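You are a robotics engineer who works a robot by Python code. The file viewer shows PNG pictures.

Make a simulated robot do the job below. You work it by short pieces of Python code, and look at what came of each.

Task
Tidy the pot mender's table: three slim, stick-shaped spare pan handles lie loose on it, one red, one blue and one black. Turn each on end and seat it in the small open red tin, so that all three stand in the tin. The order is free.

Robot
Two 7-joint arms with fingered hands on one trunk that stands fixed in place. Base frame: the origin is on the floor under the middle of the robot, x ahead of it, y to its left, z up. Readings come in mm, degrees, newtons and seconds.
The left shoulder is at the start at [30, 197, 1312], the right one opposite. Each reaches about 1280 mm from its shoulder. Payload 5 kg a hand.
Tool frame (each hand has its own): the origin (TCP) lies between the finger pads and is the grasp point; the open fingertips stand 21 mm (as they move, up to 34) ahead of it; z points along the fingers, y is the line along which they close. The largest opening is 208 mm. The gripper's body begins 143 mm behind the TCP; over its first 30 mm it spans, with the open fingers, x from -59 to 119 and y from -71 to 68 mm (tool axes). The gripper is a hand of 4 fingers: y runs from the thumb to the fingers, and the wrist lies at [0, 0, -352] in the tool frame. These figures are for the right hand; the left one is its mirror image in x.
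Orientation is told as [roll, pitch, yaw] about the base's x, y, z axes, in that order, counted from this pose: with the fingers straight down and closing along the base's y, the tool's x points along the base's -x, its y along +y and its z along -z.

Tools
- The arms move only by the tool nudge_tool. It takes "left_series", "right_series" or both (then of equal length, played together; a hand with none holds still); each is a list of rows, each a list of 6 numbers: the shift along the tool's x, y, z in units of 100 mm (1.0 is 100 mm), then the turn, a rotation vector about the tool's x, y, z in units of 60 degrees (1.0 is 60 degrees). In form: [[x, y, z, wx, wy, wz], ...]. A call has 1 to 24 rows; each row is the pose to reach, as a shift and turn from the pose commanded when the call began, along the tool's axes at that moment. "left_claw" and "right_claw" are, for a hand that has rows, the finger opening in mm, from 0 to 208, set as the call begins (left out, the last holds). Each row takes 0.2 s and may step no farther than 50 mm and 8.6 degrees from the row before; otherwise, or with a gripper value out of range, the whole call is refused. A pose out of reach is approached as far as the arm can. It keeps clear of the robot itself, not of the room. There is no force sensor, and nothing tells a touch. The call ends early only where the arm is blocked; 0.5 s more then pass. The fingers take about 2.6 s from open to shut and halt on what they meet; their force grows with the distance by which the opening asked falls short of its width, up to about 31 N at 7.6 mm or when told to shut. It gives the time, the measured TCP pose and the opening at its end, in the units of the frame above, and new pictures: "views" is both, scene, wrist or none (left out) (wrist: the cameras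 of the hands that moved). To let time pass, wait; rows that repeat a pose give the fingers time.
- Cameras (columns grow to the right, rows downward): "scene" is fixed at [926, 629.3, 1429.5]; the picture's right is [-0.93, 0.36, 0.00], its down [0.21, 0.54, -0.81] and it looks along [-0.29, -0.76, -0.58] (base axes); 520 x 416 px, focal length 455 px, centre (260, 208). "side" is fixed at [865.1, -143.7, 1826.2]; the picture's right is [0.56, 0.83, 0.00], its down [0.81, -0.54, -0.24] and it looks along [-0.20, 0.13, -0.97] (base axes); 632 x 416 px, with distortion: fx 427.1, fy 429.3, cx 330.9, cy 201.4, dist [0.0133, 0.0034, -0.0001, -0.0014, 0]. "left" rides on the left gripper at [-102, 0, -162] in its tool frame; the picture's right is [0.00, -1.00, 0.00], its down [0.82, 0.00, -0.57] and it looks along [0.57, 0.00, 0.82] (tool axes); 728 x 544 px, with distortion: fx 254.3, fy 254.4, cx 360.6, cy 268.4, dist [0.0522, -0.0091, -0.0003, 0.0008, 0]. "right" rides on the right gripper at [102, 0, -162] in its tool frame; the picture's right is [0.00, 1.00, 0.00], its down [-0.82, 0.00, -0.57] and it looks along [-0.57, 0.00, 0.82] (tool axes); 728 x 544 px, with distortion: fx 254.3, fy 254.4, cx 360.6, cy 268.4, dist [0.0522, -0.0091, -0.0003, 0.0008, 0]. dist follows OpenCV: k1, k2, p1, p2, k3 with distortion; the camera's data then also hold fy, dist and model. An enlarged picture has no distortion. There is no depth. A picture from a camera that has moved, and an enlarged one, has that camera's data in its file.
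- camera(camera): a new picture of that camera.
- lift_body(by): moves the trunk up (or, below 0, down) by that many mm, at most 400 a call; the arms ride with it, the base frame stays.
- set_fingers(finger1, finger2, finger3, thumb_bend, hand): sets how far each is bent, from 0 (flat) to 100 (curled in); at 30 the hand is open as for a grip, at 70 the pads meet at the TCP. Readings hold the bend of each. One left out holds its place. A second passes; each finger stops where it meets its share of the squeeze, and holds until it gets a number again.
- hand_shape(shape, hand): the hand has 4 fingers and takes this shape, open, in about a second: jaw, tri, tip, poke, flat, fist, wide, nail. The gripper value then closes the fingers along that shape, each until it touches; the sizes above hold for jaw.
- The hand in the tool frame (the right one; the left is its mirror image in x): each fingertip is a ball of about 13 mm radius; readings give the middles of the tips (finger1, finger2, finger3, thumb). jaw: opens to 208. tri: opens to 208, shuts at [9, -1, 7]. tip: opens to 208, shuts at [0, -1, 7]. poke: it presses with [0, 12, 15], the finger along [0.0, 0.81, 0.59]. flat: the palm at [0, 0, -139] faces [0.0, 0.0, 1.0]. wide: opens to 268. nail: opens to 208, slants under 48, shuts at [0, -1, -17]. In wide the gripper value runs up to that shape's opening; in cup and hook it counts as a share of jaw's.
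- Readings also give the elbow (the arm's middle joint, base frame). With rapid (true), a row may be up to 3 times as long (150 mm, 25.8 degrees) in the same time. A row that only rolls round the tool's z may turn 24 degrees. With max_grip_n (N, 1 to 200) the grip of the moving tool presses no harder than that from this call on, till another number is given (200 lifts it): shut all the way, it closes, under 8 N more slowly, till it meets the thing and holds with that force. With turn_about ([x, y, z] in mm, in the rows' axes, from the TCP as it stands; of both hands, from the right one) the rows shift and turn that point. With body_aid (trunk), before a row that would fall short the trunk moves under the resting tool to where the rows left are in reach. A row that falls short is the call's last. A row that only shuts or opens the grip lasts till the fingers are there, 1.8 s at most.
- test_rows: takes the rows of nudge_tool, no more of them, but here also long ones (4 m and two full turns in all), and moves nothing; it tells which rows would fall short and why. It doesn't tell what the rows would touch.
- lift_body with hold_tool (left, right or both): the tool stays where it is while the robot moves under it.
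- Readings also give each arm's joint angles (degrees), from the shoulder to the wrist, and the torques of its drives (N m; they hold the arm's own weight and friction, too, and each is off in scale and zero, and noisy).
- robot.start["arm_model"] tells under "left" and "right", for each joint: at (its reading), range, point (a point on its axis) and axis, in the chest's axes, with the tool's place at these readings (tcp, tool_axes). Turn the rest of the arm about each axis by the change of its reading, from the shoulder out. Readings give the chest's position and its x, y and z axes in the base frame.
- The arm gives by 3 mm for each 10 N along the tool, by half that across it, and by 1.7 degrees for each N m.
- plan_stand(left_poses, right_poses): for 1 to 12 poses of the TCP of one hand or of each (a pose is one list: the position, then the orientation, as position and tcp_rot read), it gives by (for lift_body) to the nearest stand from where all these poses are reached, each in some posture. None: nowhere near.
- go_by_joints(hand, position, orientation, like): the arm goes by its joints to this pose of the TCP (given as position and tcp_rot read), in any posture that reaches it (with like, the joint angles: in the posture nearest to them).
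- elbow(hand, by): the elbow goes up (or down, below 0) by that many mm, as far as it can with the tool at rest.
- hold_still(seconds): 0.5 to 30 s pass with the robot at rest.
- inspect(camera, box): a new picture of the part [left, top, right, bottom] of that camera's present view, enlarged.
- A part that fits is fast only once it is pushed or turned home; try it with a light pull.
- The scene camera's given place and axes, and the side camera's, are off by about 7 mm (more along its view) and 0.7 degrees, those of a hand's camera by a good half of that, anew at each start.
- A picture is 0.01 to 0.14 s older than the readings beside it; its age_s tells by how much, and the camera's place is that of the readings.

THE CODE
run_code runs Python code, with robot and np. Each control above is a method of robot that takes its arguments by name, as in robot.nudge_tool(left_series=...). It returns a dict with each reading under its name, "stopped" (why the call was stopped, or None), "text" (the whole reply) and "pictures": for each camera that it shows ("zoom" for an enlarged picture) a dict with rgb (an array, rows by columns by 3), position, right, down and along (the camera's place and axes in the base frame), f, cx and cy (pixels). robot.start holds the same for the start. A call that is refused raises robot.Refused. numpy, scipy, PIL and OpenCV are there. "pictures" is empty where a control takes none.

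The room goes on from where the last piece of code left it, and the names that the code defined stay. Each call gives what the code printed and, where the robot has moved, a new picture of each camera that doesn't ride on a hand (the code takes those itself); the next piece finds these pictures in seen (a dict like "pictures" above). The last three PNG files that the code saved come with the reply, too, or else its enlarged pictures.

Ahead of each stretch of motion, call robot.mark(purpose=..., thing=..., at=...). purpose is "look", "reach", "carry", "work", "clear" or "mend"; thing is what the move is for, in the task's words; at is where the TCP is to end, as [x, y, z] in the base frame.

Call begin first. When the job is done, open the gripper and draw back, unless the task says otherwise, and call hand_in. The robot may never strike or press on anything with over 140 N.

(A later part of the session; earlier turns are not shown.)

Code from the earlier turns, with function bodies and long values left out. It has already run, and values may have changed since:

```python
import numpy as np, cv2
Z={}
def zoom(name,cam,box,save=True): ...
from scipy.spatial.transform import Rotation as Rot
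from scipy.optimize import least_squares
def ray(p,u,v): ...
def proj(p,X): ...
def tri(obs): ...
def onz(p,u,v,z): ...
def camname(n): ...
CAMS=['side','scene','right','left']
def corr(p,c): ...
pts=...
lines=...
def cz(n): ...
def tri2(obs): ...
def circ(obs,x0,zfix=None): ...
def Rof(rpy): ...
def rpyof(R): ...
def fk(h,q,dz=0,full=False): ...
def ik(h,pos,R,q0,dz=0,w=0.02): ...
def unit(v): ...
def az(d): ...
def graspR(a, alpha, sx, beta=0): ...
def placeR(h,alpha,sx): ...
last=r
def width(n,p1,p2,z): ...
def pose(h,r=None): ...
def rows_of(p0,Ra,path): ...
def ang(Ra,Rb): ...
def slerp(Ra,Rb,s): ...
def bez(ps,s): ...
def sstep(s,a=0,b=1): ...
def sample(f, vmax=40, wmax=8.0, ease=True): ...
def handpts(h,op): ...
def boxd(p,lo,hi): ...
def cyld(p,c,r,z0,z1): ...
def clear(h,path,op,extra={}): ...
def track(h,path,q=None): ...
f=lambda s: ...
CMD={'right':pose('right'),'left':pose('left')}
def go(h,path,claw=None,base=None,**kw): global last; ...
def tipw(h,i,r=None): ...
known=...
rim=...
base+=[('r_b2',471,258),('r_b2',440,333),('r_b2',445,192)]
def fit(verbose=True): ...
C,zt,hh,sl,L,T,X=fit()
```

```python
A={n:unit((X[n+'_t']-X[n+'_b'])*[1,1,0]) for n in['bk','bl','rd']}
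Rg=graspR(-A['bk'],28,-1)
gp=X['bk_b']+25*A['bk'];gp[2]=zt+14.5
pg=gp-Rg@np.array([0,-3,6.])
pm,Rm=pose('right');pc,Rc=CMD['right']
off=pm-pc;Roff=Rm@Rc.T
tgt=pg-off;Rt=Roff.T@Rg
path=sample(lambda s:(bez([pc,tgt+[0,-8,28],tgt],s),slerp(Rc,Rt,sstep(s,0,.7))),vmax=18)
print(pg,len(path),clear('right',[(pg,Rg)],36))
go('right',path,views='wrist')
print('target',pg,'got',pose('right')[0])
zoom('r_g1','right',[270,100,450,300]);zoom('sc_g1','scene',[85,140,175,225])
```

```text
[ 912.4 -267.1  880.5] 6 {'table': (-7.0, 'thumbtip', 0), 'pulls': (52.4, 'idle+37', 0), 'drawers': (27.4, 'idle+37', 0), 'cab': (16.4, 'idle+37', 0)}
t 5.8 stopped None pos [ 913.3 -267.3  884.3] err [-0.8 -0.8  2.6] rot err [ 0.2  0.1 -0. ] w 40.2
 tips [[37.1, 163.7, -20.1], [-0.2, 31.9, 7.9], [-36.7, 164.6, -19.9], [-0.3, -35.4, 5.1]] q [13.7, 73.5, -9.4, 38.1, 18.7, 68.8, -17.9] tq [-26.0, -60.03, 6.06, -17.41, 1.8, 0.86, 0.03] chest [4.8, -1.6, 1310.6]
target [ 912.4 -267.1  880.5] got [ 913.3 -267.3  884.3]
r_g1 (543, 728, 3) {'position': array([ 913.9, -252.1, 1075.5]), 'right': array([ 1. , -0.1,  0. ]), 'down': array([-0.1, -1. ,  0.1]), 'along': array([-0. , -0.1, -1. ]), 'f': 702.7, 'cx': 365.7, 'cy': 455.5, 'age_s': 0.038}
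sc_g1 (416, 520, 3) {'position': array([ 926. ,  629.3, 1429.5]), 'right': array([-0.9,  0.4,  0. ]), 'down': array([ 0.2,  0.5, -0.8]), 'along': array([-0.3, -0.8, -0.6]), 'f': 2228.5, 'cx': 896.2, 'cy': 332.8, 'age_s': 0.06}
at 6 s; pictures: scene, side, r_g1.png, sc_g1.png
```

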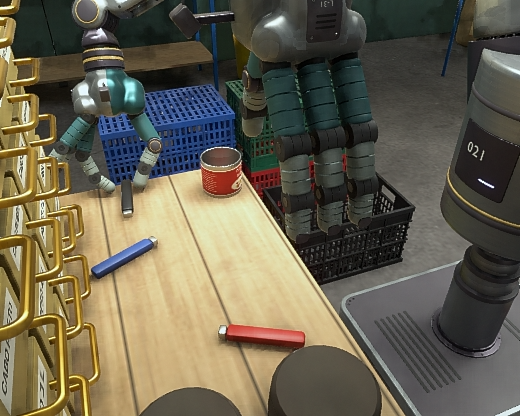

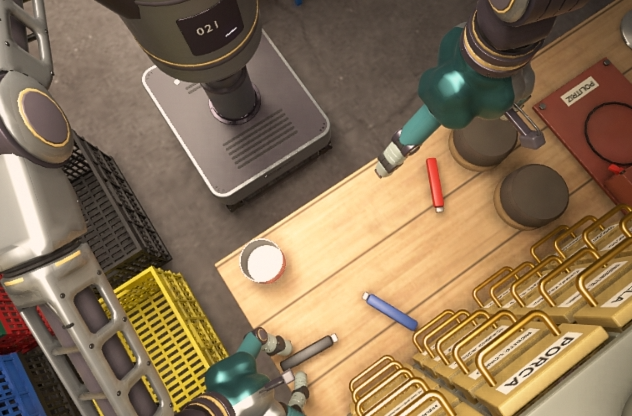

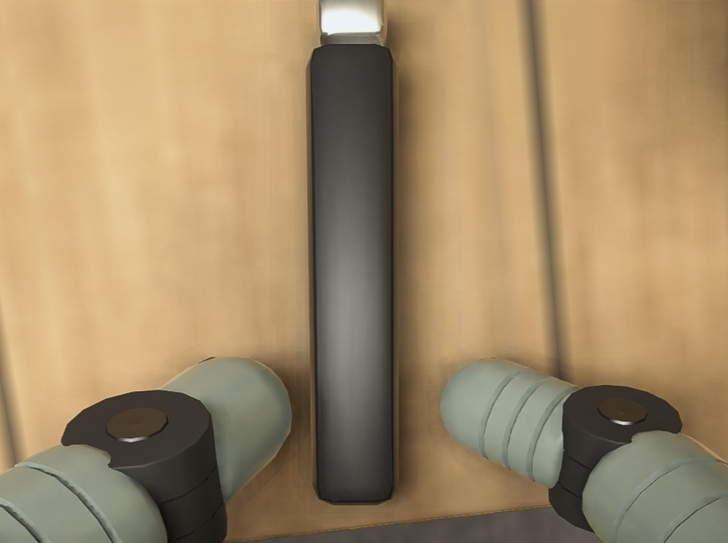

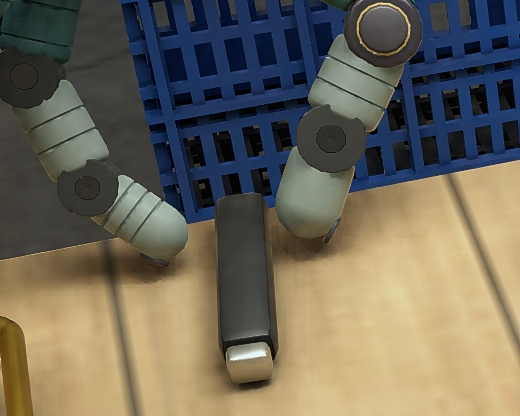

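```python
known+=[(tipw('right',1),[('r_g1',487,405),('sc_g1',160,233)]),(tipw('right',3),[('r_g1',238,410),('sc_g1',309,206)])]
pts['bk_b'].append(('r_g1',355,497))
lines['L2']+=[('r_g1',530,10),('r_g1',560,360)];lines['L1']+=[('r_g1',11,440)]
zoom('r_g2','right',[0,0,364,272]);zoom('r_g3','right',[364,0,728,272])
C,zt,hh,sl,L,T,X=fit()
print(tipw('right',1),tipw('right',3))
print('nail',onz(cz('sc_g1'),166,265,zt))
```

```text
r_g2 (543, 728, 3) {'position': array([ 913.9, -252.1, 1075.5]), 'right': array([ 1. , -0.1,  0. ]), 'down': array([-0.1, -1. ,  0.1]), 'along': array([-0. , -0.1, -1. ]), 'f': 530.1, 'cx': 714.6, 'cy': 535.2, 'age_s': 0.038}
r_g3 (543, 728, 3) {'position': array([ 913.9, -252.1, 1075.5]), 'right': array([ 1. , -0.1,  0. ]), 'down': array([-0.1, -1. ,  0.1]), 'along': array([-0. , -0.1, -1. ]), 'f': 530.1, 'cx': 2.2, 'cy': 535.2, 'age_s': 0.038}
rms 0.6446000063788312 [('prior right', 2.7), ('known side_b1', 2.2), ('known side_b1', 2.0), ('rimside_tin', 2.0), ('known r_b1', -1.7), ('E1 r_edge', 1.6), ('L1side_bk', 1.6), ('bk_t r_bk', -1.6)]
side [4.37, -1.37, -6.13, 0.2, 0.17, 0.21]
scene [-1.48, 1.62, -9.96, -0.51, -0.45, -0.14]
right [0.03, 0.27, 10.61, -0.1, 0.08, 0.34]
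left [0.03, 2.14, 0.89, -0.27, -0.07, -0.12]
zt 860.4882124731338 +- 0.8106238862668184 hh 10.008571979867583 slope -4.154649749006986 {'L0': np.float64(647.2436530096918), 'L1': np.float64(808.045969484738), 'L2': np.float64(968.2371045089333)} tin [ 704.6 -202.7  940.6   44.9   43.5] [0.6 0.7 0.8 0.2 0.5]
bk_t [ 920.5 -164.3  870.6]
bk_b [ 907.1 -288.8  870.5]
bl_t [886.8 -59.  870.3]
bl_b [999.6  -6.2 870.5]
rd_t [825.  194.7 870.5]
rd_b [714.7 252.8 870.5]
E1 [ 809.5 -299.6  859.8]
E2 [ 969.6 -299.6  860.2]
bolt [761.7 554.9 880. ]
cab [1061.9 -229.8  860.6]
E3 [1129.6 -300.4  860.2]
corner [ 638.7 -300.7  857.1]
pull [1014.2 -186.8  895. ]
[ 945.4 -267.2  877.3] [ 878.3 -261.4  879.5]
nail [ 945.5 -267.2  860.5]
at 6 s; pictures: r_g2.png, r_g3.png
```

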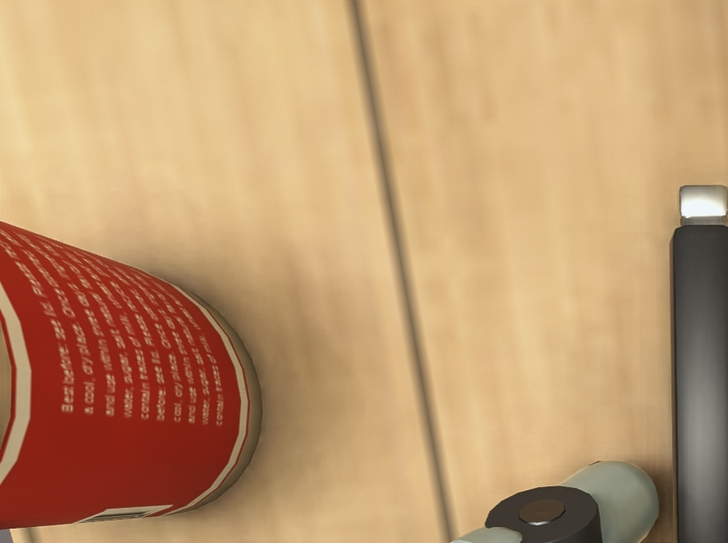

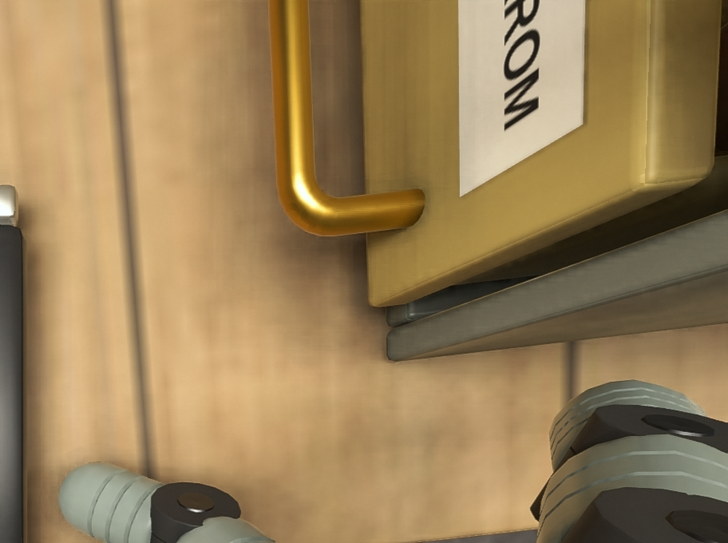

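```python
pc,Rc=CMD['right']
ft=tipw('right',1)
ax=A['bk']
Q=Rot.from_rotvec(-ax*np.radians(2.5)).as_matrix()
print('thumb dz',(Q@(tipw('right',3)-ft)-(tipw('right',3)-ft)))
piv=ft-np.array([8,0,0])
pn=pc+(Q@(pose('right')[0]-piv)-(pose('right')[0]-piv))+np.array([-2,0.2,2.2]);Rn=Q@Rc
go('right',[(pn,Rn)])
print(tipw('right',1),tipw('right',3))
go('right',[(pn,Rn)],claw=0,views='wrist')
print(tipw('right',1),tipw('right',3))
zoom('r_g4','right',[270,100,450,300]);zoom('sc_g4','scene',[85,140,175,225])
```

```text
thumb dz [-0.   0.  -2.9]
t 6.5 stopped None pos [ 912.9 -265.8  885.1] err [1.1 0.4 2.3] rot err [0.1 0.6 0.1] w 39.4
 tips [[37.1, 163.7, -20.1], [-0.2, 31.9, 7.9], [-36.7, 164.6, -19.9], [-0.8, -33.5, 4.9]] q [13.5, 70.7, -9.0, 43.8, 18.9, 64.3, -19.9] tq [-24.44, -59.34, 5.06, -17.43, 1.23, 0.12, 0.05] chest [4.8, -1.4, 1310.4]
[ 945.2 -265.6  879.2] [ 879.9 -260.8  879.2]
t 8.0 stopped None pos [ 909.5 -266.1  886.2] err [-2.3  0.1  3.4] rot err [0.1 0.6 0.2] w 20.7
 tips [[37.5, 156.0, -12.9], [1.0, 18.1, 7.0], [-36.7, 155.9, -12.6], [0.3, -27.1, 4.8]] q [13.4, 70.5, -9.0, 44.5, 18.9, 63.9, -20.0] tq [-22.75, -60.78, 4.64, -19.4, 1.06, -0.91, -0.08] chest [4.6, -1.2, 1310.4]
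[ 928.1 -263.8  881.2] [ 883.  -260.9  881.1]
r_g4 (543, 728, 3) {'position': array([ 904.9, -249.9, 1075.8]), 'right': array([ 1. , -0.1,  0. ]), 'down': array([-0.1, -1. ,  0.1]), 'along': array([ 0. , -0.1, -1. ]), 'f': 702.7, 'cx': 365.7, 'cy': 455.5, 'age_s': 0.042}
sc_g4 (416, 520, 3) {'position': array([ 926. ,  629.3, 1429.5]), 'right': array([-0.9,  0.4,  0. ]), 'down': array([ 0.2,  0.5, -0.8]), 'along': array([-0.3, -0.8, -0.6]), 'f': 2228.5, 'cx': 896.2, 'cy': 332.8, 'age_s': 0.097}
at 8 s; pictures: scene, side, r_g4.png, sc_g4.png
```

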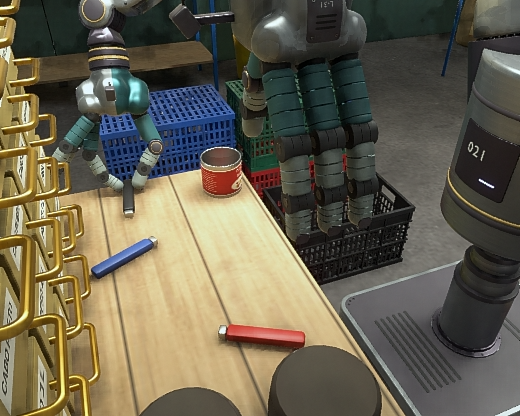

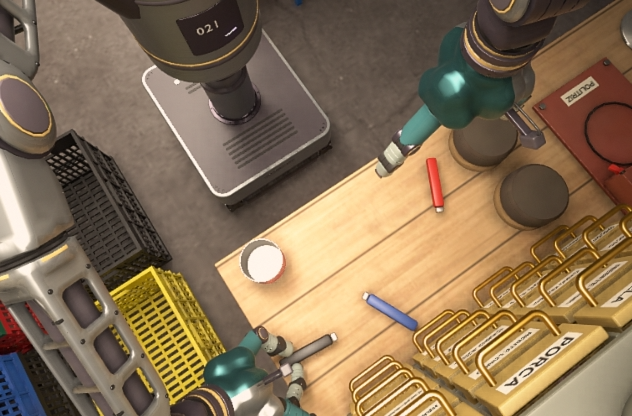

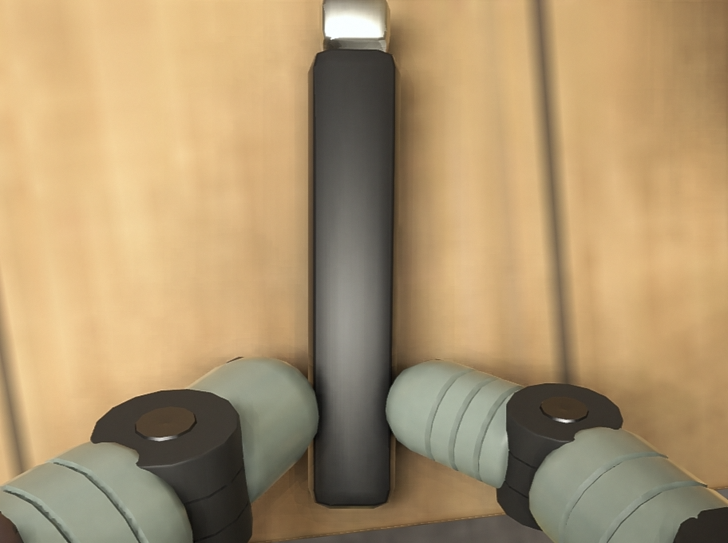

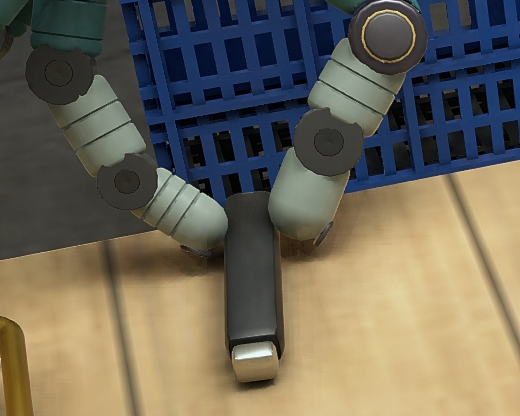

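```python
robot.mark(purpose="mend",thing="black pan handle",at=[909,-266,881])
pc,Rc=CMD['right']
go('right',[(pc,Rc),(pc+[0.5,0,-5.5],Rc)],claw=33)
print(tipw('right',1),tipw('right',3))
zoom('r_g5','right',[270,100,450,300]);zoom('sc_g5','scene',[85,140,175,225])
```

```text
t 9.7 stopped None pos [ 915.3 -266.1  884.2] err [3.  0.1 6.9] rot err [0.1 0.2 0. ] w 39.0
 tips [[37.1, 160.0, -15.8], [-0.1, 28.6, 8.6], [-36.5, 159.7, -16.5], [0.2, -34.3, 3.3]] q [13.5, 70.9, -8.9, 43.6, 19.0, 64.0, -19.9] tq [-20.65, -51.94, 1.75, -13.41, -0.48, 1.69, -0.17] chest [4.9, -1.3, 1310.5]
[ 944.5 -265.2  877.8] [ 881.5 -260.8  879.8]
r_g5 (543, 728, 3) {'position': array([ 908.8, -250.2, 1075.9]), 'right': array([ 1. , -0.1,  0. ]), 'down': array([-0.1, -1. ,  0.1]), 'along': array([ 0. , -0.1, -1. ]), 'f': 702.7, 'cx': 365.7, 'cy': 455.5, 'age_s': 0.05}
sc_g5 (416, 520, 3) {'position': array([ 926. ,  629.3, 1429.5]), 'right': array([-0.9,  0.4,  0. ]), 'down': array([ 0.2,  0.5, -0.8]), 'along': array([-0.3, -0.8, -0.6]), 'f': 2228.5, 'cx': 896.2, 'cy': 332.8, 'age_s': 0.073}
at 10 s; pictures: scene, side, r_g5.png, sc_g5.png
```

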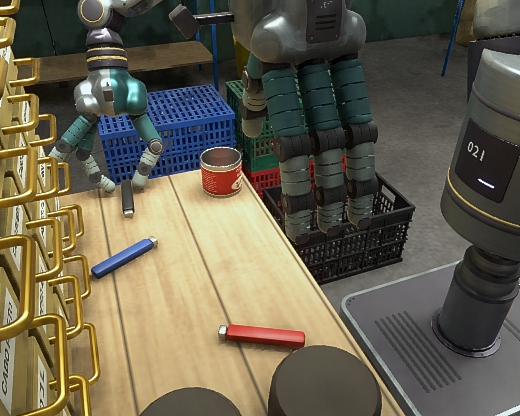

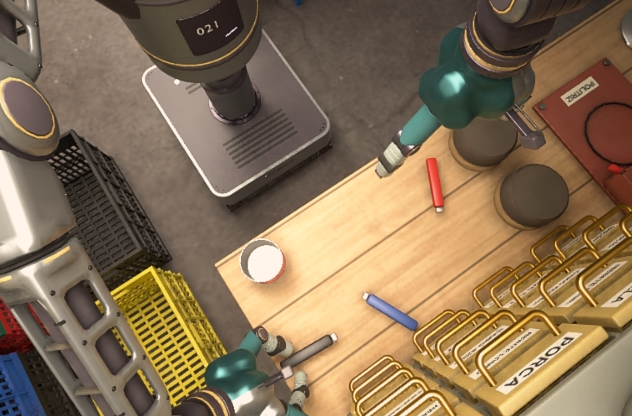

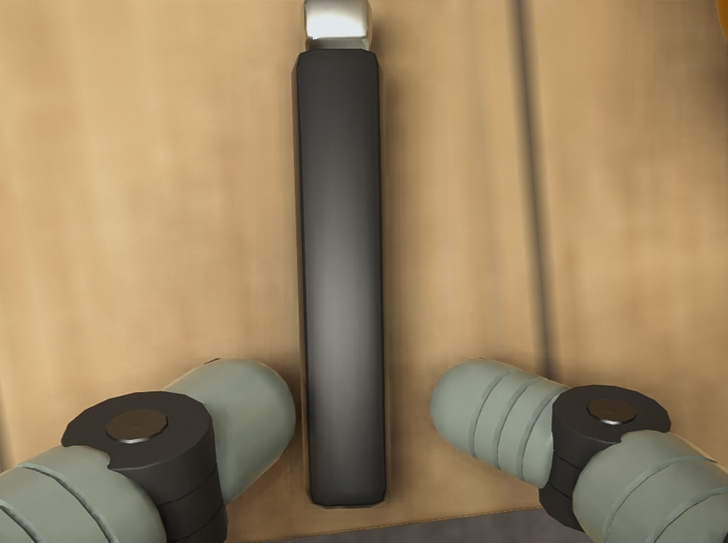

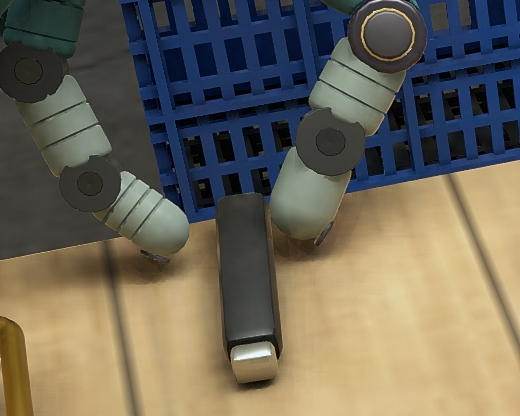

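```python
pc,Rc=CMD['right']
Q=Rot.from_rotvec(A['bk']*np.radians(3.0)).as_matrix()
piv=tipw('right',3)
pm=pose('right')[0]
pn=pc+(Q@(pm-piv)-(pm-piv))+np.array([-0.5,0,2.8]);Rn=Q@Rc
print(pn,rpyof(Rn))
go('right',[(pn,Rn),(pn,Rn)],claw=0)
print(tipw('right',1),tipw('right',3))
zoom('r_g6','right',[270,100,450,300]);zoom('sc_g6','scene',[85,140,175,225])
```

```text
[ 912.  -266.3  878.3] [ -0.3  27.8 -96.2]
t 10.8 stopped None pos [ 911.1 -266.1  884. ] err [-0.9  0.2  5.7] rot err [ 0.4  0.4 -0.1] w 22.8
 tips [[37.3, 164.0, -19.1], [-0.4, 22.5, 9.2], [-37.4, 164.3, -19.2], [0.4, -30.2, 3.7]] q [13.8, 74.5, -9.5, 36.1, 18.6, 70.6, -17.0] tq [-23.84, -57.02, 2.45, -16.13, 0.91, -0.68, -0.13] chest [4.8, -0.8, 1311.3]
[ 933.8 -264.5  875.4] [ 881.3 -260.8  881.3]
r_g6 (543, 728, 3) {'position': array([ 913.8, -252.8, 1075.8]), 'right': array([ 1. , -0.1, -0. ]), 'down': array([-0.1, -1. ,  0.1]), 'along': array([-0. , -0.1, -1. ]), 'f': 702.7, 'cx': 365.7, 'cy': 455.5, 'age_s': 0.023}
sc_g6 (416, 520, 3) {'position': array([ 926. ,  629.3, 1429.5]), 'right': array([-0.9,  0.4,  0. ]), 'down': array([ 0.2,  0.5, -0.8]), 'along': array([-0.3, -0.8, -0.6]), 'f': 2228.5, 'cx': 896.2, 'cy': 332.8, 'age_s': 0.111}
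at 11 s; pictures: scene, side, r_g6.png, sc_g6.png
```

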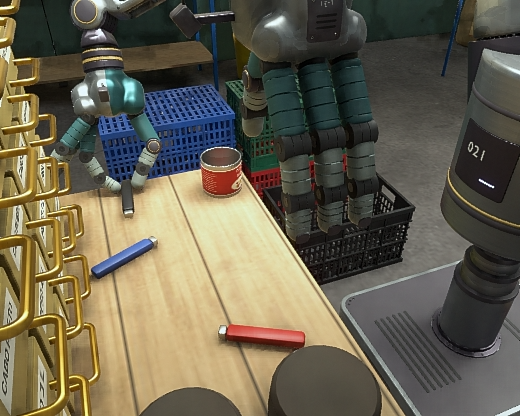

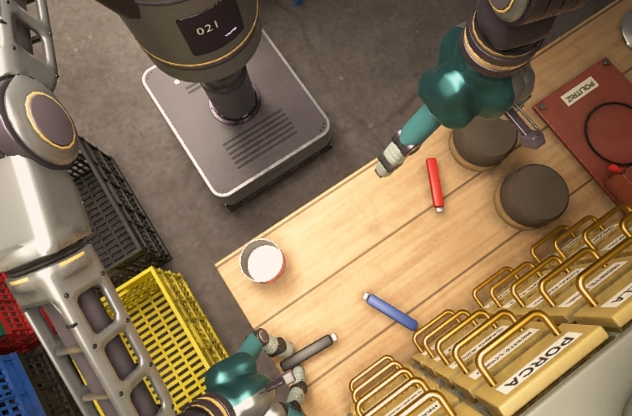

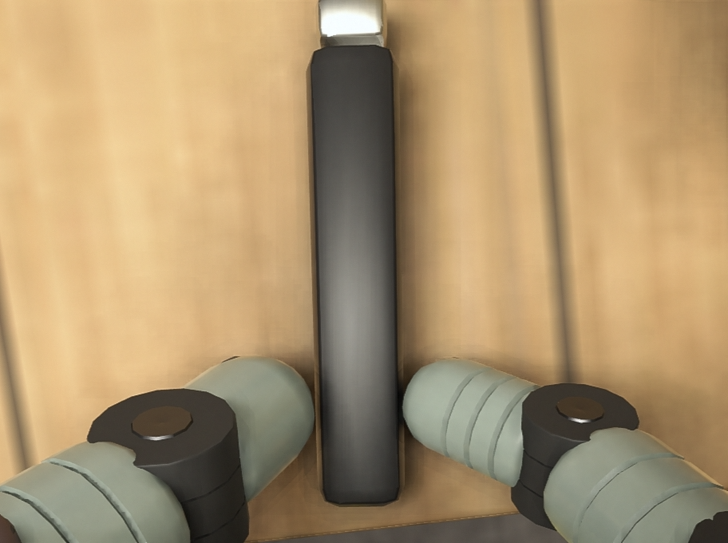

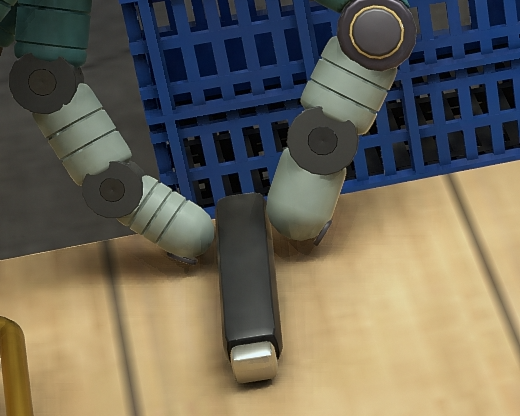

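```python
r=robot.camera(camera='right');print(r['text'][:900])
zoom('r_g7','right',[270,100,450,300]);zoom('sc_g7','scene',[85,140,175,225])
```

```text
taken
r_g7 (543, 728, 3) {'position': array([ 913.8, -252.8, 1075.8]), 'right': array([ 1. , -0.1, -0. ]), 'down': array([-0.1, -1. ,  0.1]), 'along': array([-0. , -0.1, -1. ]), 'f': 702.7, 'cx': 365.7, 'cy': 455.5, 'age_s': 0.023}
sc_g7 (416, 520, 3) {'position': array([ 926. ,  629.3, 1429.5]), 'right': array([-0.9,  0.4,  0. ]), 'down': array([ 0.2,  0.5, -0.8]), 'along': array([-0.3, -0.8, -0.6]), 'f': 2228.5, 'cx': 896.2, 'cy': 332.8, 'age_s': 0.111}
at 11 s; pictures: r_g7.png, sc_g7.png
```

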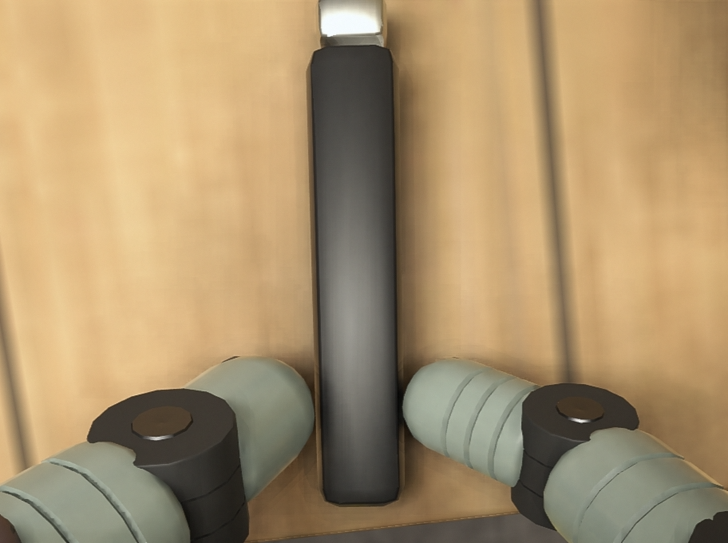

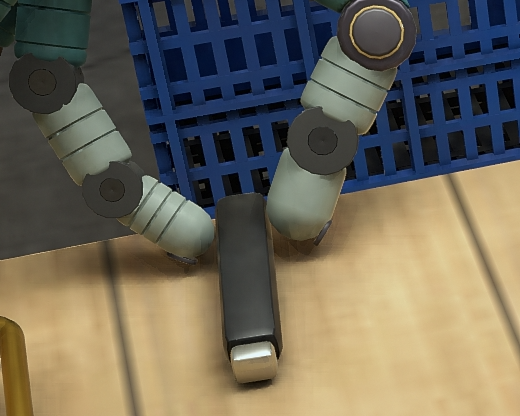

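```python
robot.mark(purpose="carry",thing="black pan handle",at=[720,-200,975])
pc,Rc=CMD['right']
path=[(pc+np.array(d),Rc) for d in[(0,0,0.5),(0,0,3),(0,0,8),(-1,-1,16),(-3,-2,27),(-6,-3,39),(-9,-4,48)]]
go('right',path)
print(tipw('right',1),tipw('right',3))
zoom('r_g8','right',[270,100,450,300]);zoom('sc_g8','scene',[85,120,175,225]);zoom('side_g8','side',[255,310,365,400])
```

```text
t 13.5 stopped None pos [ 899.8 -268.8  927.3] err [-3.2  1.5  1. ] rot err [ 0.2 -0.1 -0.1] w 14.5
 tips [[37.1, 122.9, 5.1], [-0.7, 7.1, 3.5], [-36.8, 123.3, 6.8], [-0.1, -18.8, 3.2]] q [12.7, 67.4, -9.3, 45.3, 18.3, 67.9, -17.7] tq [-26.04, -68.54, 5.59, -19.76, 2.02, 1.55, 0.25] chest [5.5, -1.5, 1311.0]
[ 907.  -268.5  923.9] [ 881.2 -265.4  924.5]
r_g8 (543, 728, 3) {'position': array([ 902.8, -256.6, 1118.6]), 'right': array([ 1. , -0.1, -0. ]), 'down': array([-0.1, -1. ,  0.1]), 'along': array([-0. , -0.1, -1. ]), 'f': 702.7, 'cx': 365.7, 'cy': 455.5, 'age_s': 0.036}
sc_g8 (416, 520, 3) {'position': array([ 926. ,  629.3, 1429.5]), 'right': array([-0.9,  0.4,  0. ]), 'down': array([ 0.2,  0.5, -0.8]), 'along': array([-0.3, -0.8, -0.6]), 'f': 1804.0, 'cx': 775.0, 'cy': 348.6, 'age_s': 0.091}
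side_g8 (415, 632, 3) {'position': array([ 865.1, -143.7, 1826.2]), 'right': array([0.6, 0.8, 0. ]), 'down': array([ 0.8, -0.5, -0.2]), 'along': array([-0.2,  0.1, -1. ]), 'f': 1987.7, 'cx': 412.7, 'cy': -502.1, 'age_s': 0.089}
at 13 s; pictures: scene, side, r_g8.png, sc_g8.png, side_g8.png
```

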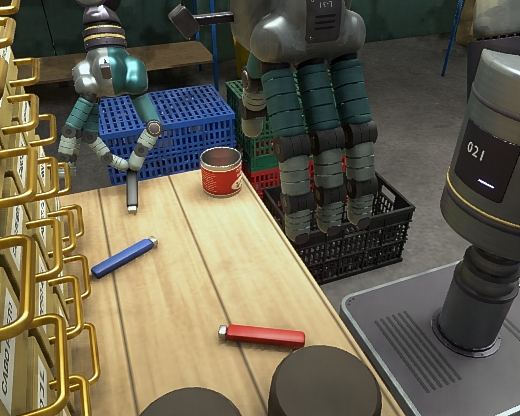

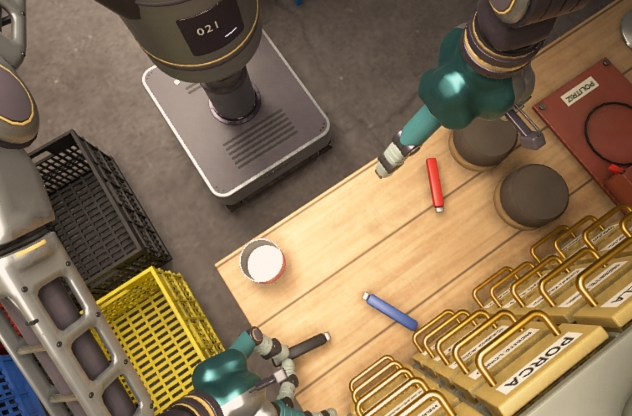

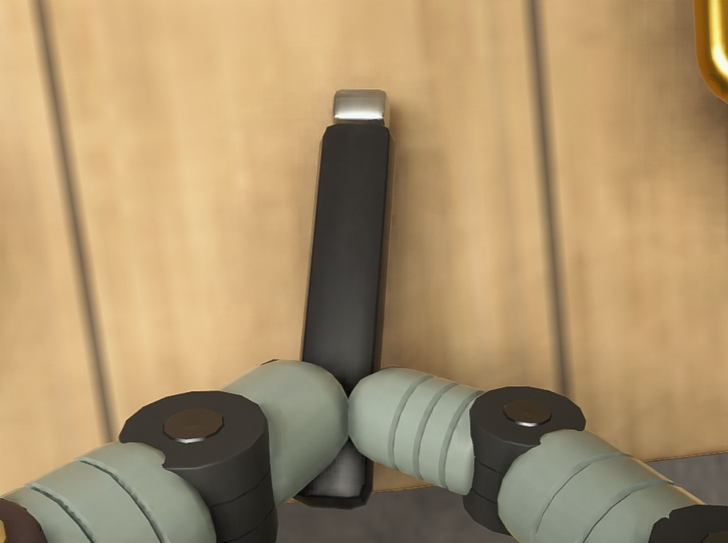

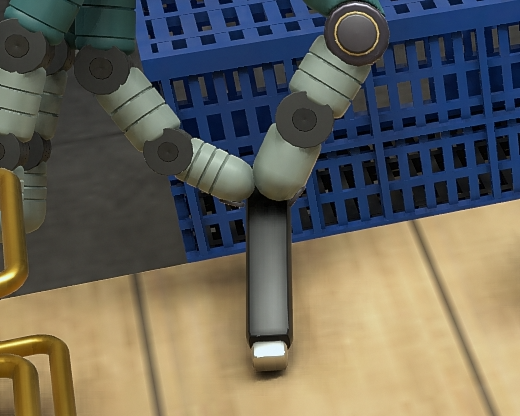

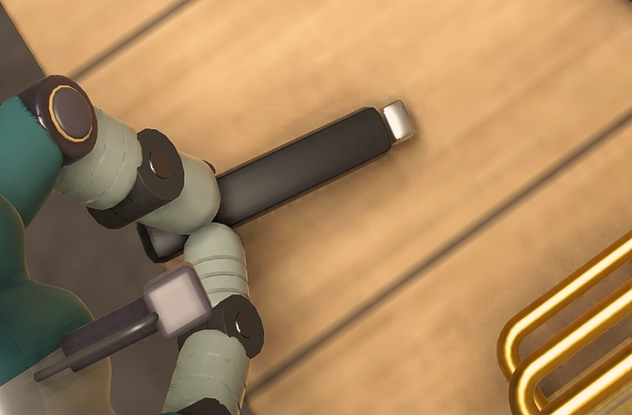

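```python
print(last['text'])
zoom('sc_g9','scene',[50,100,170,220])
def tri3(obs): return tri([(cz(n),u,v) for n,u,v in obs])
print('tang',tri3([('r_g8',360,106),('sc_g8',269,356),('side_g8',398,121)]))
print('butt',tri3([('r_g8',335,500),('side_g8',147,243)]))
```

```text
t: 13.5
left_position: [729.4, 185.6, 1144.3]
left_tcp_rot: [0.2, 0.1, 0.1]
left_width: 207.8
left_shape: jaw
left_bend: [30.0, 30.0, 30.0, 30.0]
left_fingertips: [[-37.2, 116.5, 7.9], [0.0, 117.3, 7.9], [37.2, 116.6, 7.1], [0.3, -120.1, 5.2]]
left_joint angles: [-7.9, 33.7, -2.6, 88.8, -21.3, 61.3, 106.7]
left_joint torques: [-15.02, -44.56, 7.52, -16.51, -0.53, -0.03, 0.34]
left_elbow: [328.2, 287.8, 1678.9]
right_position: [899.8, -268.8, 927.3]
right_tcp_rot: [-0.2, 28.0, -96.2]
right_width: 14.5
right_shape: tip
right_bend: [26.0, 72.0, 26.0, 67.0]
right_fingertips: [[37.1, 122.9, 5.1], [-0.7, 7.1, 3.5], [-36.8, 123.3, 6.8], [-0.1, -18.8, 3.2]]
right_joint angles: [12.7, 67.4, -9.3, 45.3, 18.3, 67.9, -17.7]
right_joint torques: [-26.04, -68.54, 5.59, -19.76, 2.02, 1.55, 0.25]
right_elbow: [474.4, -349.0, 1412.2]
right joints allow a turn about the tool's z of: [200.0, -170.0]
trunk travel left (down, up): [-165.0, 325.0]
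chest position: [5.5, -1.5, 1311.0]
chest axes: [[1.0, 0.0, -0.0049], [0.0, 1.0, 0.0005], [0.0049, -0.0005, 1.0]]
sc_g9 (416, 520, 3) {'position': array([ 926. ,  629.3, 1429.5]), 'right': array([-0.9,  0.4,  0. ]), 'down': array([ 0.2,  0.5, -0.8]), 'along': array([-0.3, -0.8, -0.6]), 'f': 1578.5, 'cx': 780.0, 'cy': 374.4, 'age_s': 0.091}
tang (array([ 909.9, -174.8,  870.9]), array([0.2, 0.4, 0.3]))
butt (array([ 889.1, -293. ,  912.2]), array([0.6, 0.6]))
at 13 s; pictures: sc_g9.png
```

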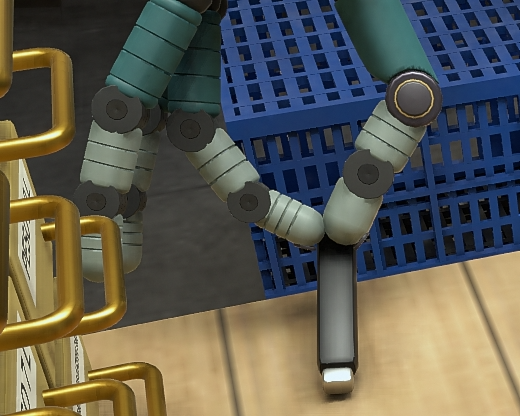

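```python
robot.mark(purpose="mend",thing="black pan handle",at=[895,-264,894])
pc,Rc=CMD['right']
d=np.array([-4,5,-34.5])
path=[(pc+d*s,Rc) for s in(0.15,0.42,0.7,0.9,1.0)]
go('right',path)
print(tipw('right',1),tipw('right',3),last['right_bend'])
zoom('r_g8','right',[270,100,450,300]);zoom('sc_g8','scene',[85,120,175,225])
```

```text
t 15.0 stopped None pos [ 897.8 -264.6  895.7] err [-1.2  0.7  3.9] rot err [ 0.3 -0.  -0.2] w 14.1
 tips [[37.0, 123.5, 5.2], [-0.2, 7.2, 4.7], [-37.4, 124.2, 6.5], [-0.1, -18.8, 3.2]] q [12.6, 69.7, -10.9, 45.2, 20.4, 66.3, -19.2] tq [-24.38, -62.34, 4.82, -18.58, 1.33, 1.23, -0.1] chest [5.7, -0.2, 1311.3]
[ 905.2 -263.4  891.4] [ 879.3 -261.1  892.9] [25.0, 72.0, 25.0, 67.0]
r_g8 (543, 728, 3) {'position': array([ 898.6, -251.1, 1086. ]), 'right': array([ 1. , -0.1, -0. ]), 'down': array([-0.1, -1. ,  0.1]), 'along': array([-0. , -0.1, -1. ]), 'f': 702.7, 'cx': 365.7, 'cy': 455.5, 'age_s': 0.044}
sc_g8 (416, 520, 3) {'position': array([ 926. ,  629.3, 1429.5]), 'right': array([-0.9,  0.4,  0. ]), 'down': array([ 0.2,  0.5, -0.8]), 'along': array([-0.3, -0.8, -0.6]), 'f': 1804.0, 'cx': 775.0, 'cy': 348.6, 'age_s': 0.066}
at 15 s; pictures: scene, side, r_g8.png, sc_g8.png
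```

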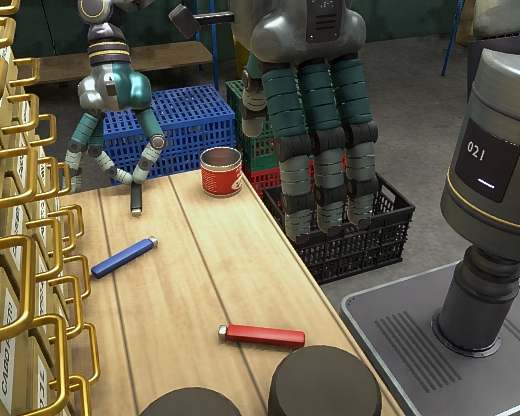

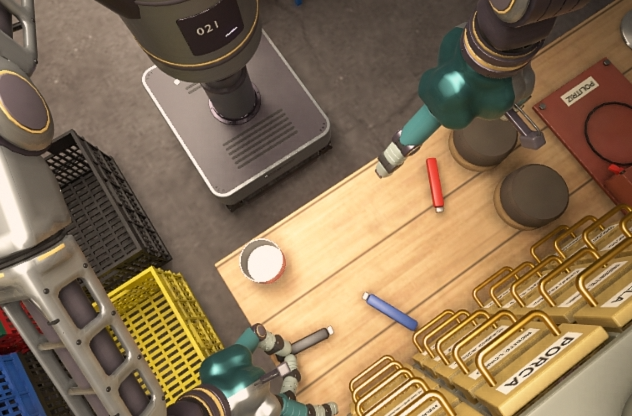

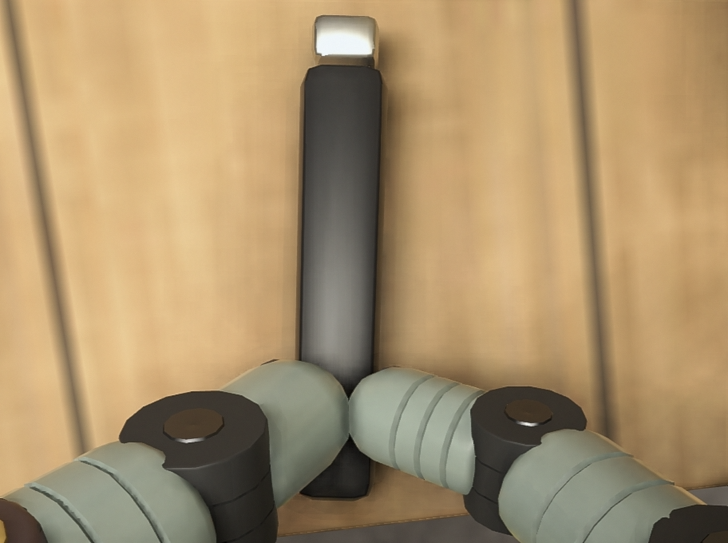

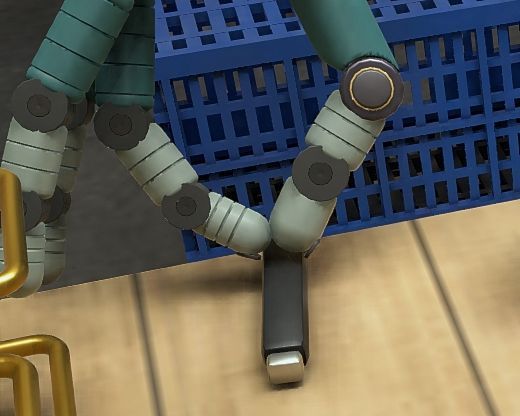

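```python
pc,Rc=CMD['right']
path=[(pc+np.array(d),Rc) for d in[(0,0,1),(0,0,3),(0,-1,9),(0,-2,16)]]
go('right',path,claw=50)
last=robot.hand_shape(shape='nail',hand='right')
print(last['right_fingertips'],last['right_bend'],last['right_width'],last['right_position'])
zoom('r_g8','right',[170,100,550,330]);zoom('sc_g8','scene',[45,100,195,225])
```

```text
t 16.3 stopped None pos [ 897.6 -265.7  907.4] err [-1.4  1.6 -0.4] rot err [ 0.1 -0.1 -0.1] w 50.5
 tips [[37.2, 164.9, -19.9], [0.1, 38.1, 8.2], [-37.3, 156.7, -12.1], [0.4, -41.5, 6.3]] q [12.3, 68.3, -11.0, 46.3, 20.2, 66.4, -19.0] tq [-26.01, -68.93, 6.05, -20.93, 2.04, 1.49, 0.21] chest [6.2, -0.4, 1311.2]
[[37.2, 164.9, -19.9], [-0.1, 115.3, 9.2], [-37.1, 157.4, -12.6], [0.3, -115.7, 6.6]] [0.0, 31.0, 3.0, 32.0] 196.4 [897.7, -265.9, 907.5]
r_g8 (543, 728, 3) {'position': array([ 899.6, -253. , 1098.6]), 'right': array([ 1. , -0.1, -0. ]), 'down': array([-0.1, -1. ,  0.1]), 'along': array([-0. , -0.1, -1. ]), 'f': 500.3, 'cx': 365.6, 'cy': 373.1, 'age_s': 0.022}
sc_g8 (416, 520, 3) {'position': array([ 926. ,  629.3, 1429.5]), 'right': array([-0.9,  0.4,  0. ]), 'down': array([ 0.2,  0.5, -0.8]), 'along': array([-0.3, -0.8, -0.6]), 'f': 1515.4, 'cx': 725.9, 'cy': 359.4, 'age_s': 0.11}
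at 17 s; pictures: scene, side, r_g8.png, sc_g8.png
```

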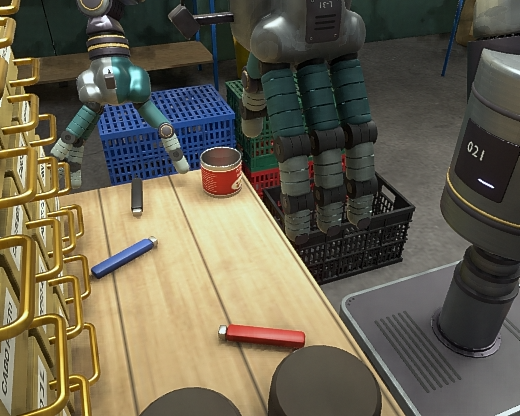

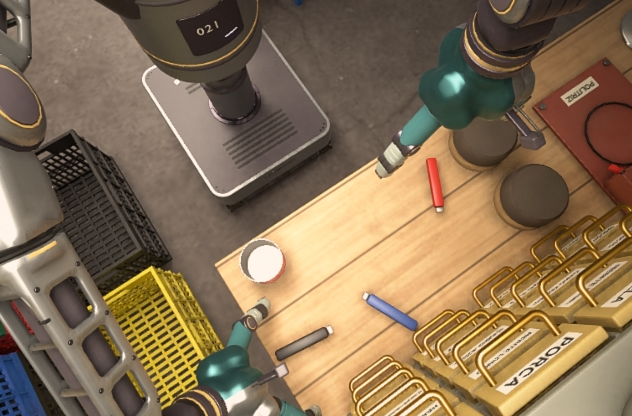

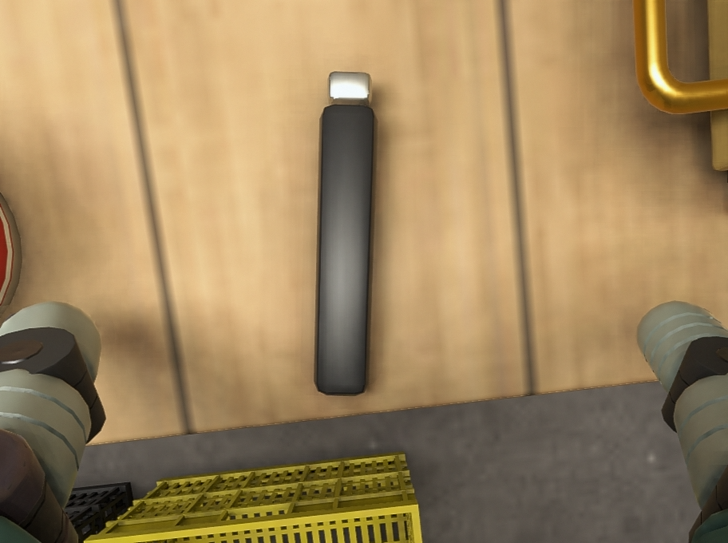

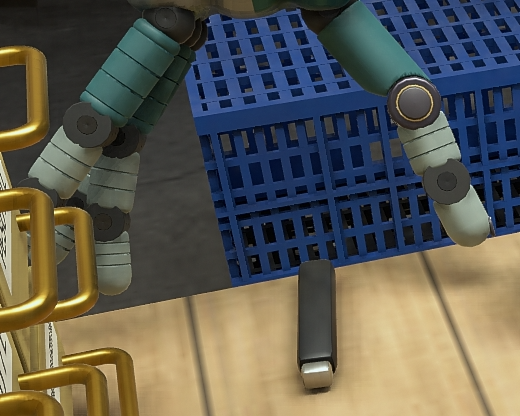

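```python
X['bk_t']=onz(cz('r_g8'),350,88,zt+10);X['bk_b']=onz(cz('r_g8'),340,391.5,zt+10)
A['bk']=unit((X['bk_t']-X['bk_b'])*[1,1,0]);print(X['bk_t'],X['bk_b'],np.degrees(np.arctan2(A['bk'][1],A['bk'][0])),np.linalg.norm(X['bk_t']-X['bk_b']))
robot.mark(purpose="mend",thing="black pan handle",at=[897,-255,865])
Rg=graspR(-A['bk'],26,-1)
gp=X['bk_b']+27*A['bk']
pc,Rc=CMD['right']
tgt=np.array([gp[0],gp[1],0])+np.array([2,-3,905.]);print(tgt,pc,ang(Rc,Rg))
go('right',[(pc*0.5+tgt*0.5,slerp(Rc,Rg,.5)),(tgt,Rg)]+[(tgt,Rg)]*8,claw=38)
print(last['right_bend'],tipw('right',1),tipw('right',3))
zoom('r_g8','right',[250,130,470,330]);zoom('sc_g8','scene',[85,120,185,225])
```

```text
[ 902.9 -163.7  870.5] [ 883.4 -288.   870.5] 81.1146296179219 125.8798262685469
[ 889.6 -264.4  905. ] [ 899.  -267.3  907.8] 3.355499876310413
t 19.8 stopped None pos [ 887.7 -262.6  905.8] err [-1.9  1.8  0.8] rot err [ 0.1 -0.3  0.1] w 61.8
 tips [[37.2, 164.9, -19.9], [-0.1, 35.2, -15.2], [-36.9, 161.0, -15.8], [-0.5, -55.1, 6.2]] q [10.7, 64.9, -11.9, 54.0, 20.2, 60.5, -17.5] tq [-25.06, -66.63, 6.11, -20.52, 1.98, 1.35, 0.32] chest [6.3, -1.4, 1310.0]
[0.0, 66.0, 1.0, 55.0] [ 921.4 -274.7  919.6] [ 833.6 -251.9  899.8]
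r_g8 (543, 728, 3) {'position': array([ 890.4, -243.4, 1095.8]), 'right': array([ 1. , -0.2,  0. ]), 'down': array([-0.2, -1. ,  0.2]), 'along': array([-0. , -0.2, -1. ]), 'f': 697.9, 'cx': 365.8, 'cy': 374.1, 'age_s': 0.035}
sc_g8 (416, 520, 3) {'position': array([ 926. ,  629.3, 1429.5]), 'right': array([-0.9,  0.4,  0. ]), 'down': array([ 0.2,  0.5, -0.8]), 'along': array([-0.3, -0.8, -0.6]), 'f': 1804.0, 'cx': 755.2, 'cy': 348.6, 'age_s': 0.084}
at 20 s; pictures: scene, side, r_g8.png, sc_g8.png
```

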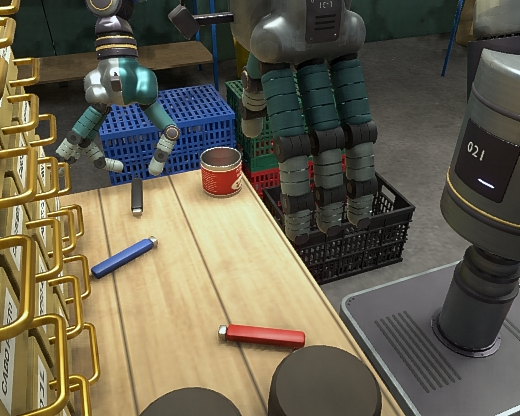

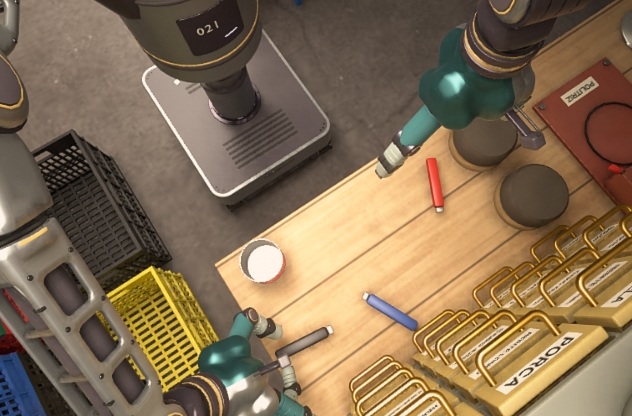

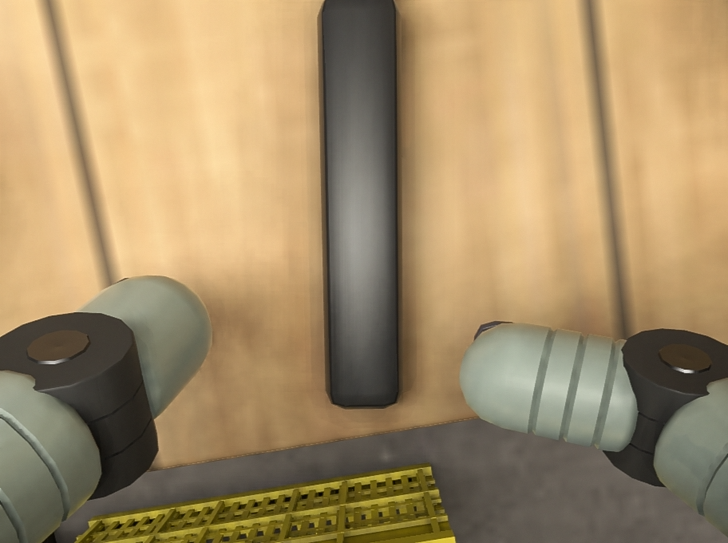

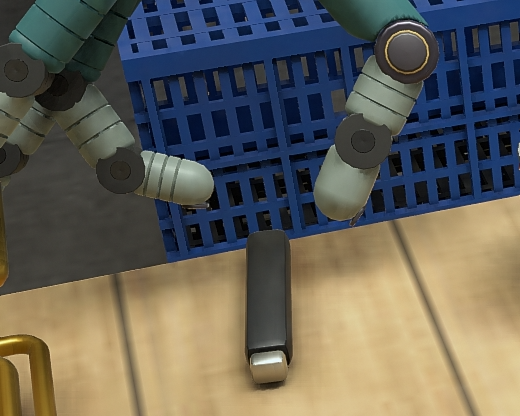

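```python
pc,Rc=CMD['right']
go('right',[(pc+np.array([0.3,1.5,-4])*k,Rc) for k in(0.7,1.8,3.1,4.2)])
print(last['right_bend'],tipw('right',1),tipw('right',3))
zoom('r_g8','right',[250,130,470,330]);zoom('sc_g8','scene',[85,120,185,225])
```

```text
t 21.7 stopped None pos [ 889.2 -255.4  888.8] err [-1.7  2.7  0.6] rot err [ 0.1 -0.2  0.1] w 38.1
 tips [[37.1, 164.6, -19.9], [0.3, 32.1, -15.6], [-36.9, 154.5, -11.4], [-0.3, -35.3, -18.2]] q [10.8, 66.4, -11.6, 53.4, 20.2, 59.6, -17.5] tq [-25.01, -66.56, 6.23, -18.93, 2.08, 1.37, -0.01] chest [6.4, -1.3, 1310.0]
[0.0, 68.0, 4.0, 53.0] [ 919.9 -266.8  903. ] [ 853.  -258.2  904.9]
r_g8 (543, 728, 3) {'position': array([ 891.2, -237.2, 1079.1]), 'right': array([ 1. , -0.2,  0. ]), 'down': array([-0.2, -1. ,  0.2]), 'along': array([-0. , -0.2, -1. ]), 'f': 697.9, 'cx': 365.8, 'cy': 374.1, 'age_s': 0.038}
sc_g8 (416, 520, 3) {'position': array([ 926. ,  629.3, 1429.5]), 'right': array([-0.9,  0.4,  0. ]), 'down': array([ 0.2,  0.5, -0.8]), 'along': array([-0.3, -0.8, -0.6]), 'f': 1804.0, 'cx': 755.2, 'cy': 348.6, 'age_s': 0.06}
at 22 s; pictures: scene, side, r_g8.png, sc_g8.png
```

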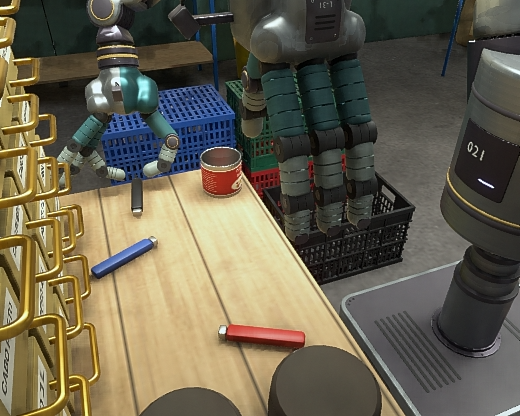

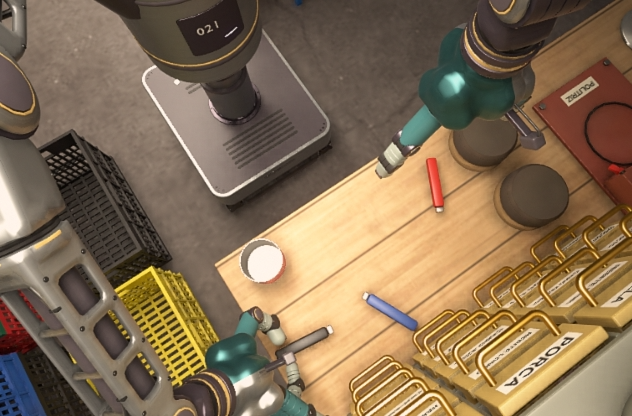

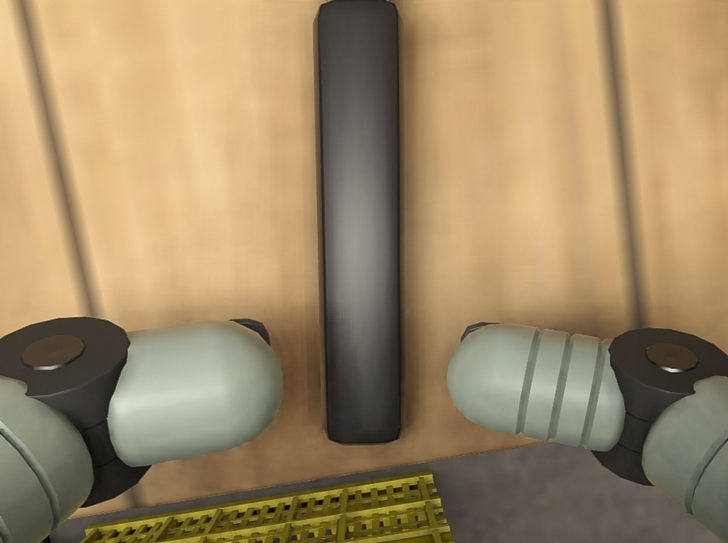

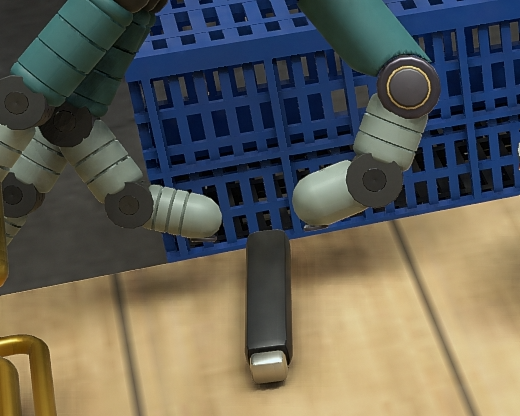

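```python
pc,Rc=CMD['right']
d=np.array([0.8,0.8,-28.0])
go('right',[(pc+d*s,Rc) for s in(0.2,0.52,0.8,0.94,1.0)])
print(last['right_bend'],tipw('right',0),tipw('right',1),tipw('right',2),tipw('right',3))
zoom('r_g8','right',[250,130,470,330]);zoom('sc_g8','scene',[100,155,175,225])
```

```text
t 23.2 stopped None pos [ 889.  -256.2  862.8] err [-2.7  1.1  2.6] rot err [ 0.1 -0.2  0.1] w 38.1
 tips [[37.1, 164.6, -19.9], [0.3, 32.1, -15.6], [-36.8, 161.2, -17.4], [-0.3, -35.3, -18.2]] q [11.7, 68.8, -11.3, 51.8, 20.3, 58.8, -18.1] tq [-25.11, -66.27, 5.19, -19.36, 1.85, 1.26, 0.31] chest [6.3, -1.3, 1310.0]
[0.0, 68.0, 0.0, 53.0] [1055.3 -257.1  897.5] [ 919.7 -267.6  877. ] [1042.1 -321.1  862.7] [ 852.8 -259.   878.9]
r_g8 (543, 728, 3) {'position': array([ 892.5, -236.5, 1050.3]), 'right': array([ 1. , -0.2,  0. ]), 'down': array([-0.2, -1. ,  0.2]), 'along': array([-0. , -0.1, -1. ]), 'f': 697.9, 'cx': 365.8, 'cy': 374.1, 'age_s': 0.045}
sc_g8 (416, 520, 3) {'position': array([ 926. ,  629.3, 1429.5]), 'right': array([-0.9,  0.4,  0. ]), 'down': array([ 0.2,  0.5, -0.8]), 'along': array([-0.3, -0.8, -0.6]), 'f': 2706.0, 'cx': 988.0, 'cy': 315.0, 'age_s': 0.1}
at 23 s; pictures: scene, side, r_g8.png, sc_g8.png
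```

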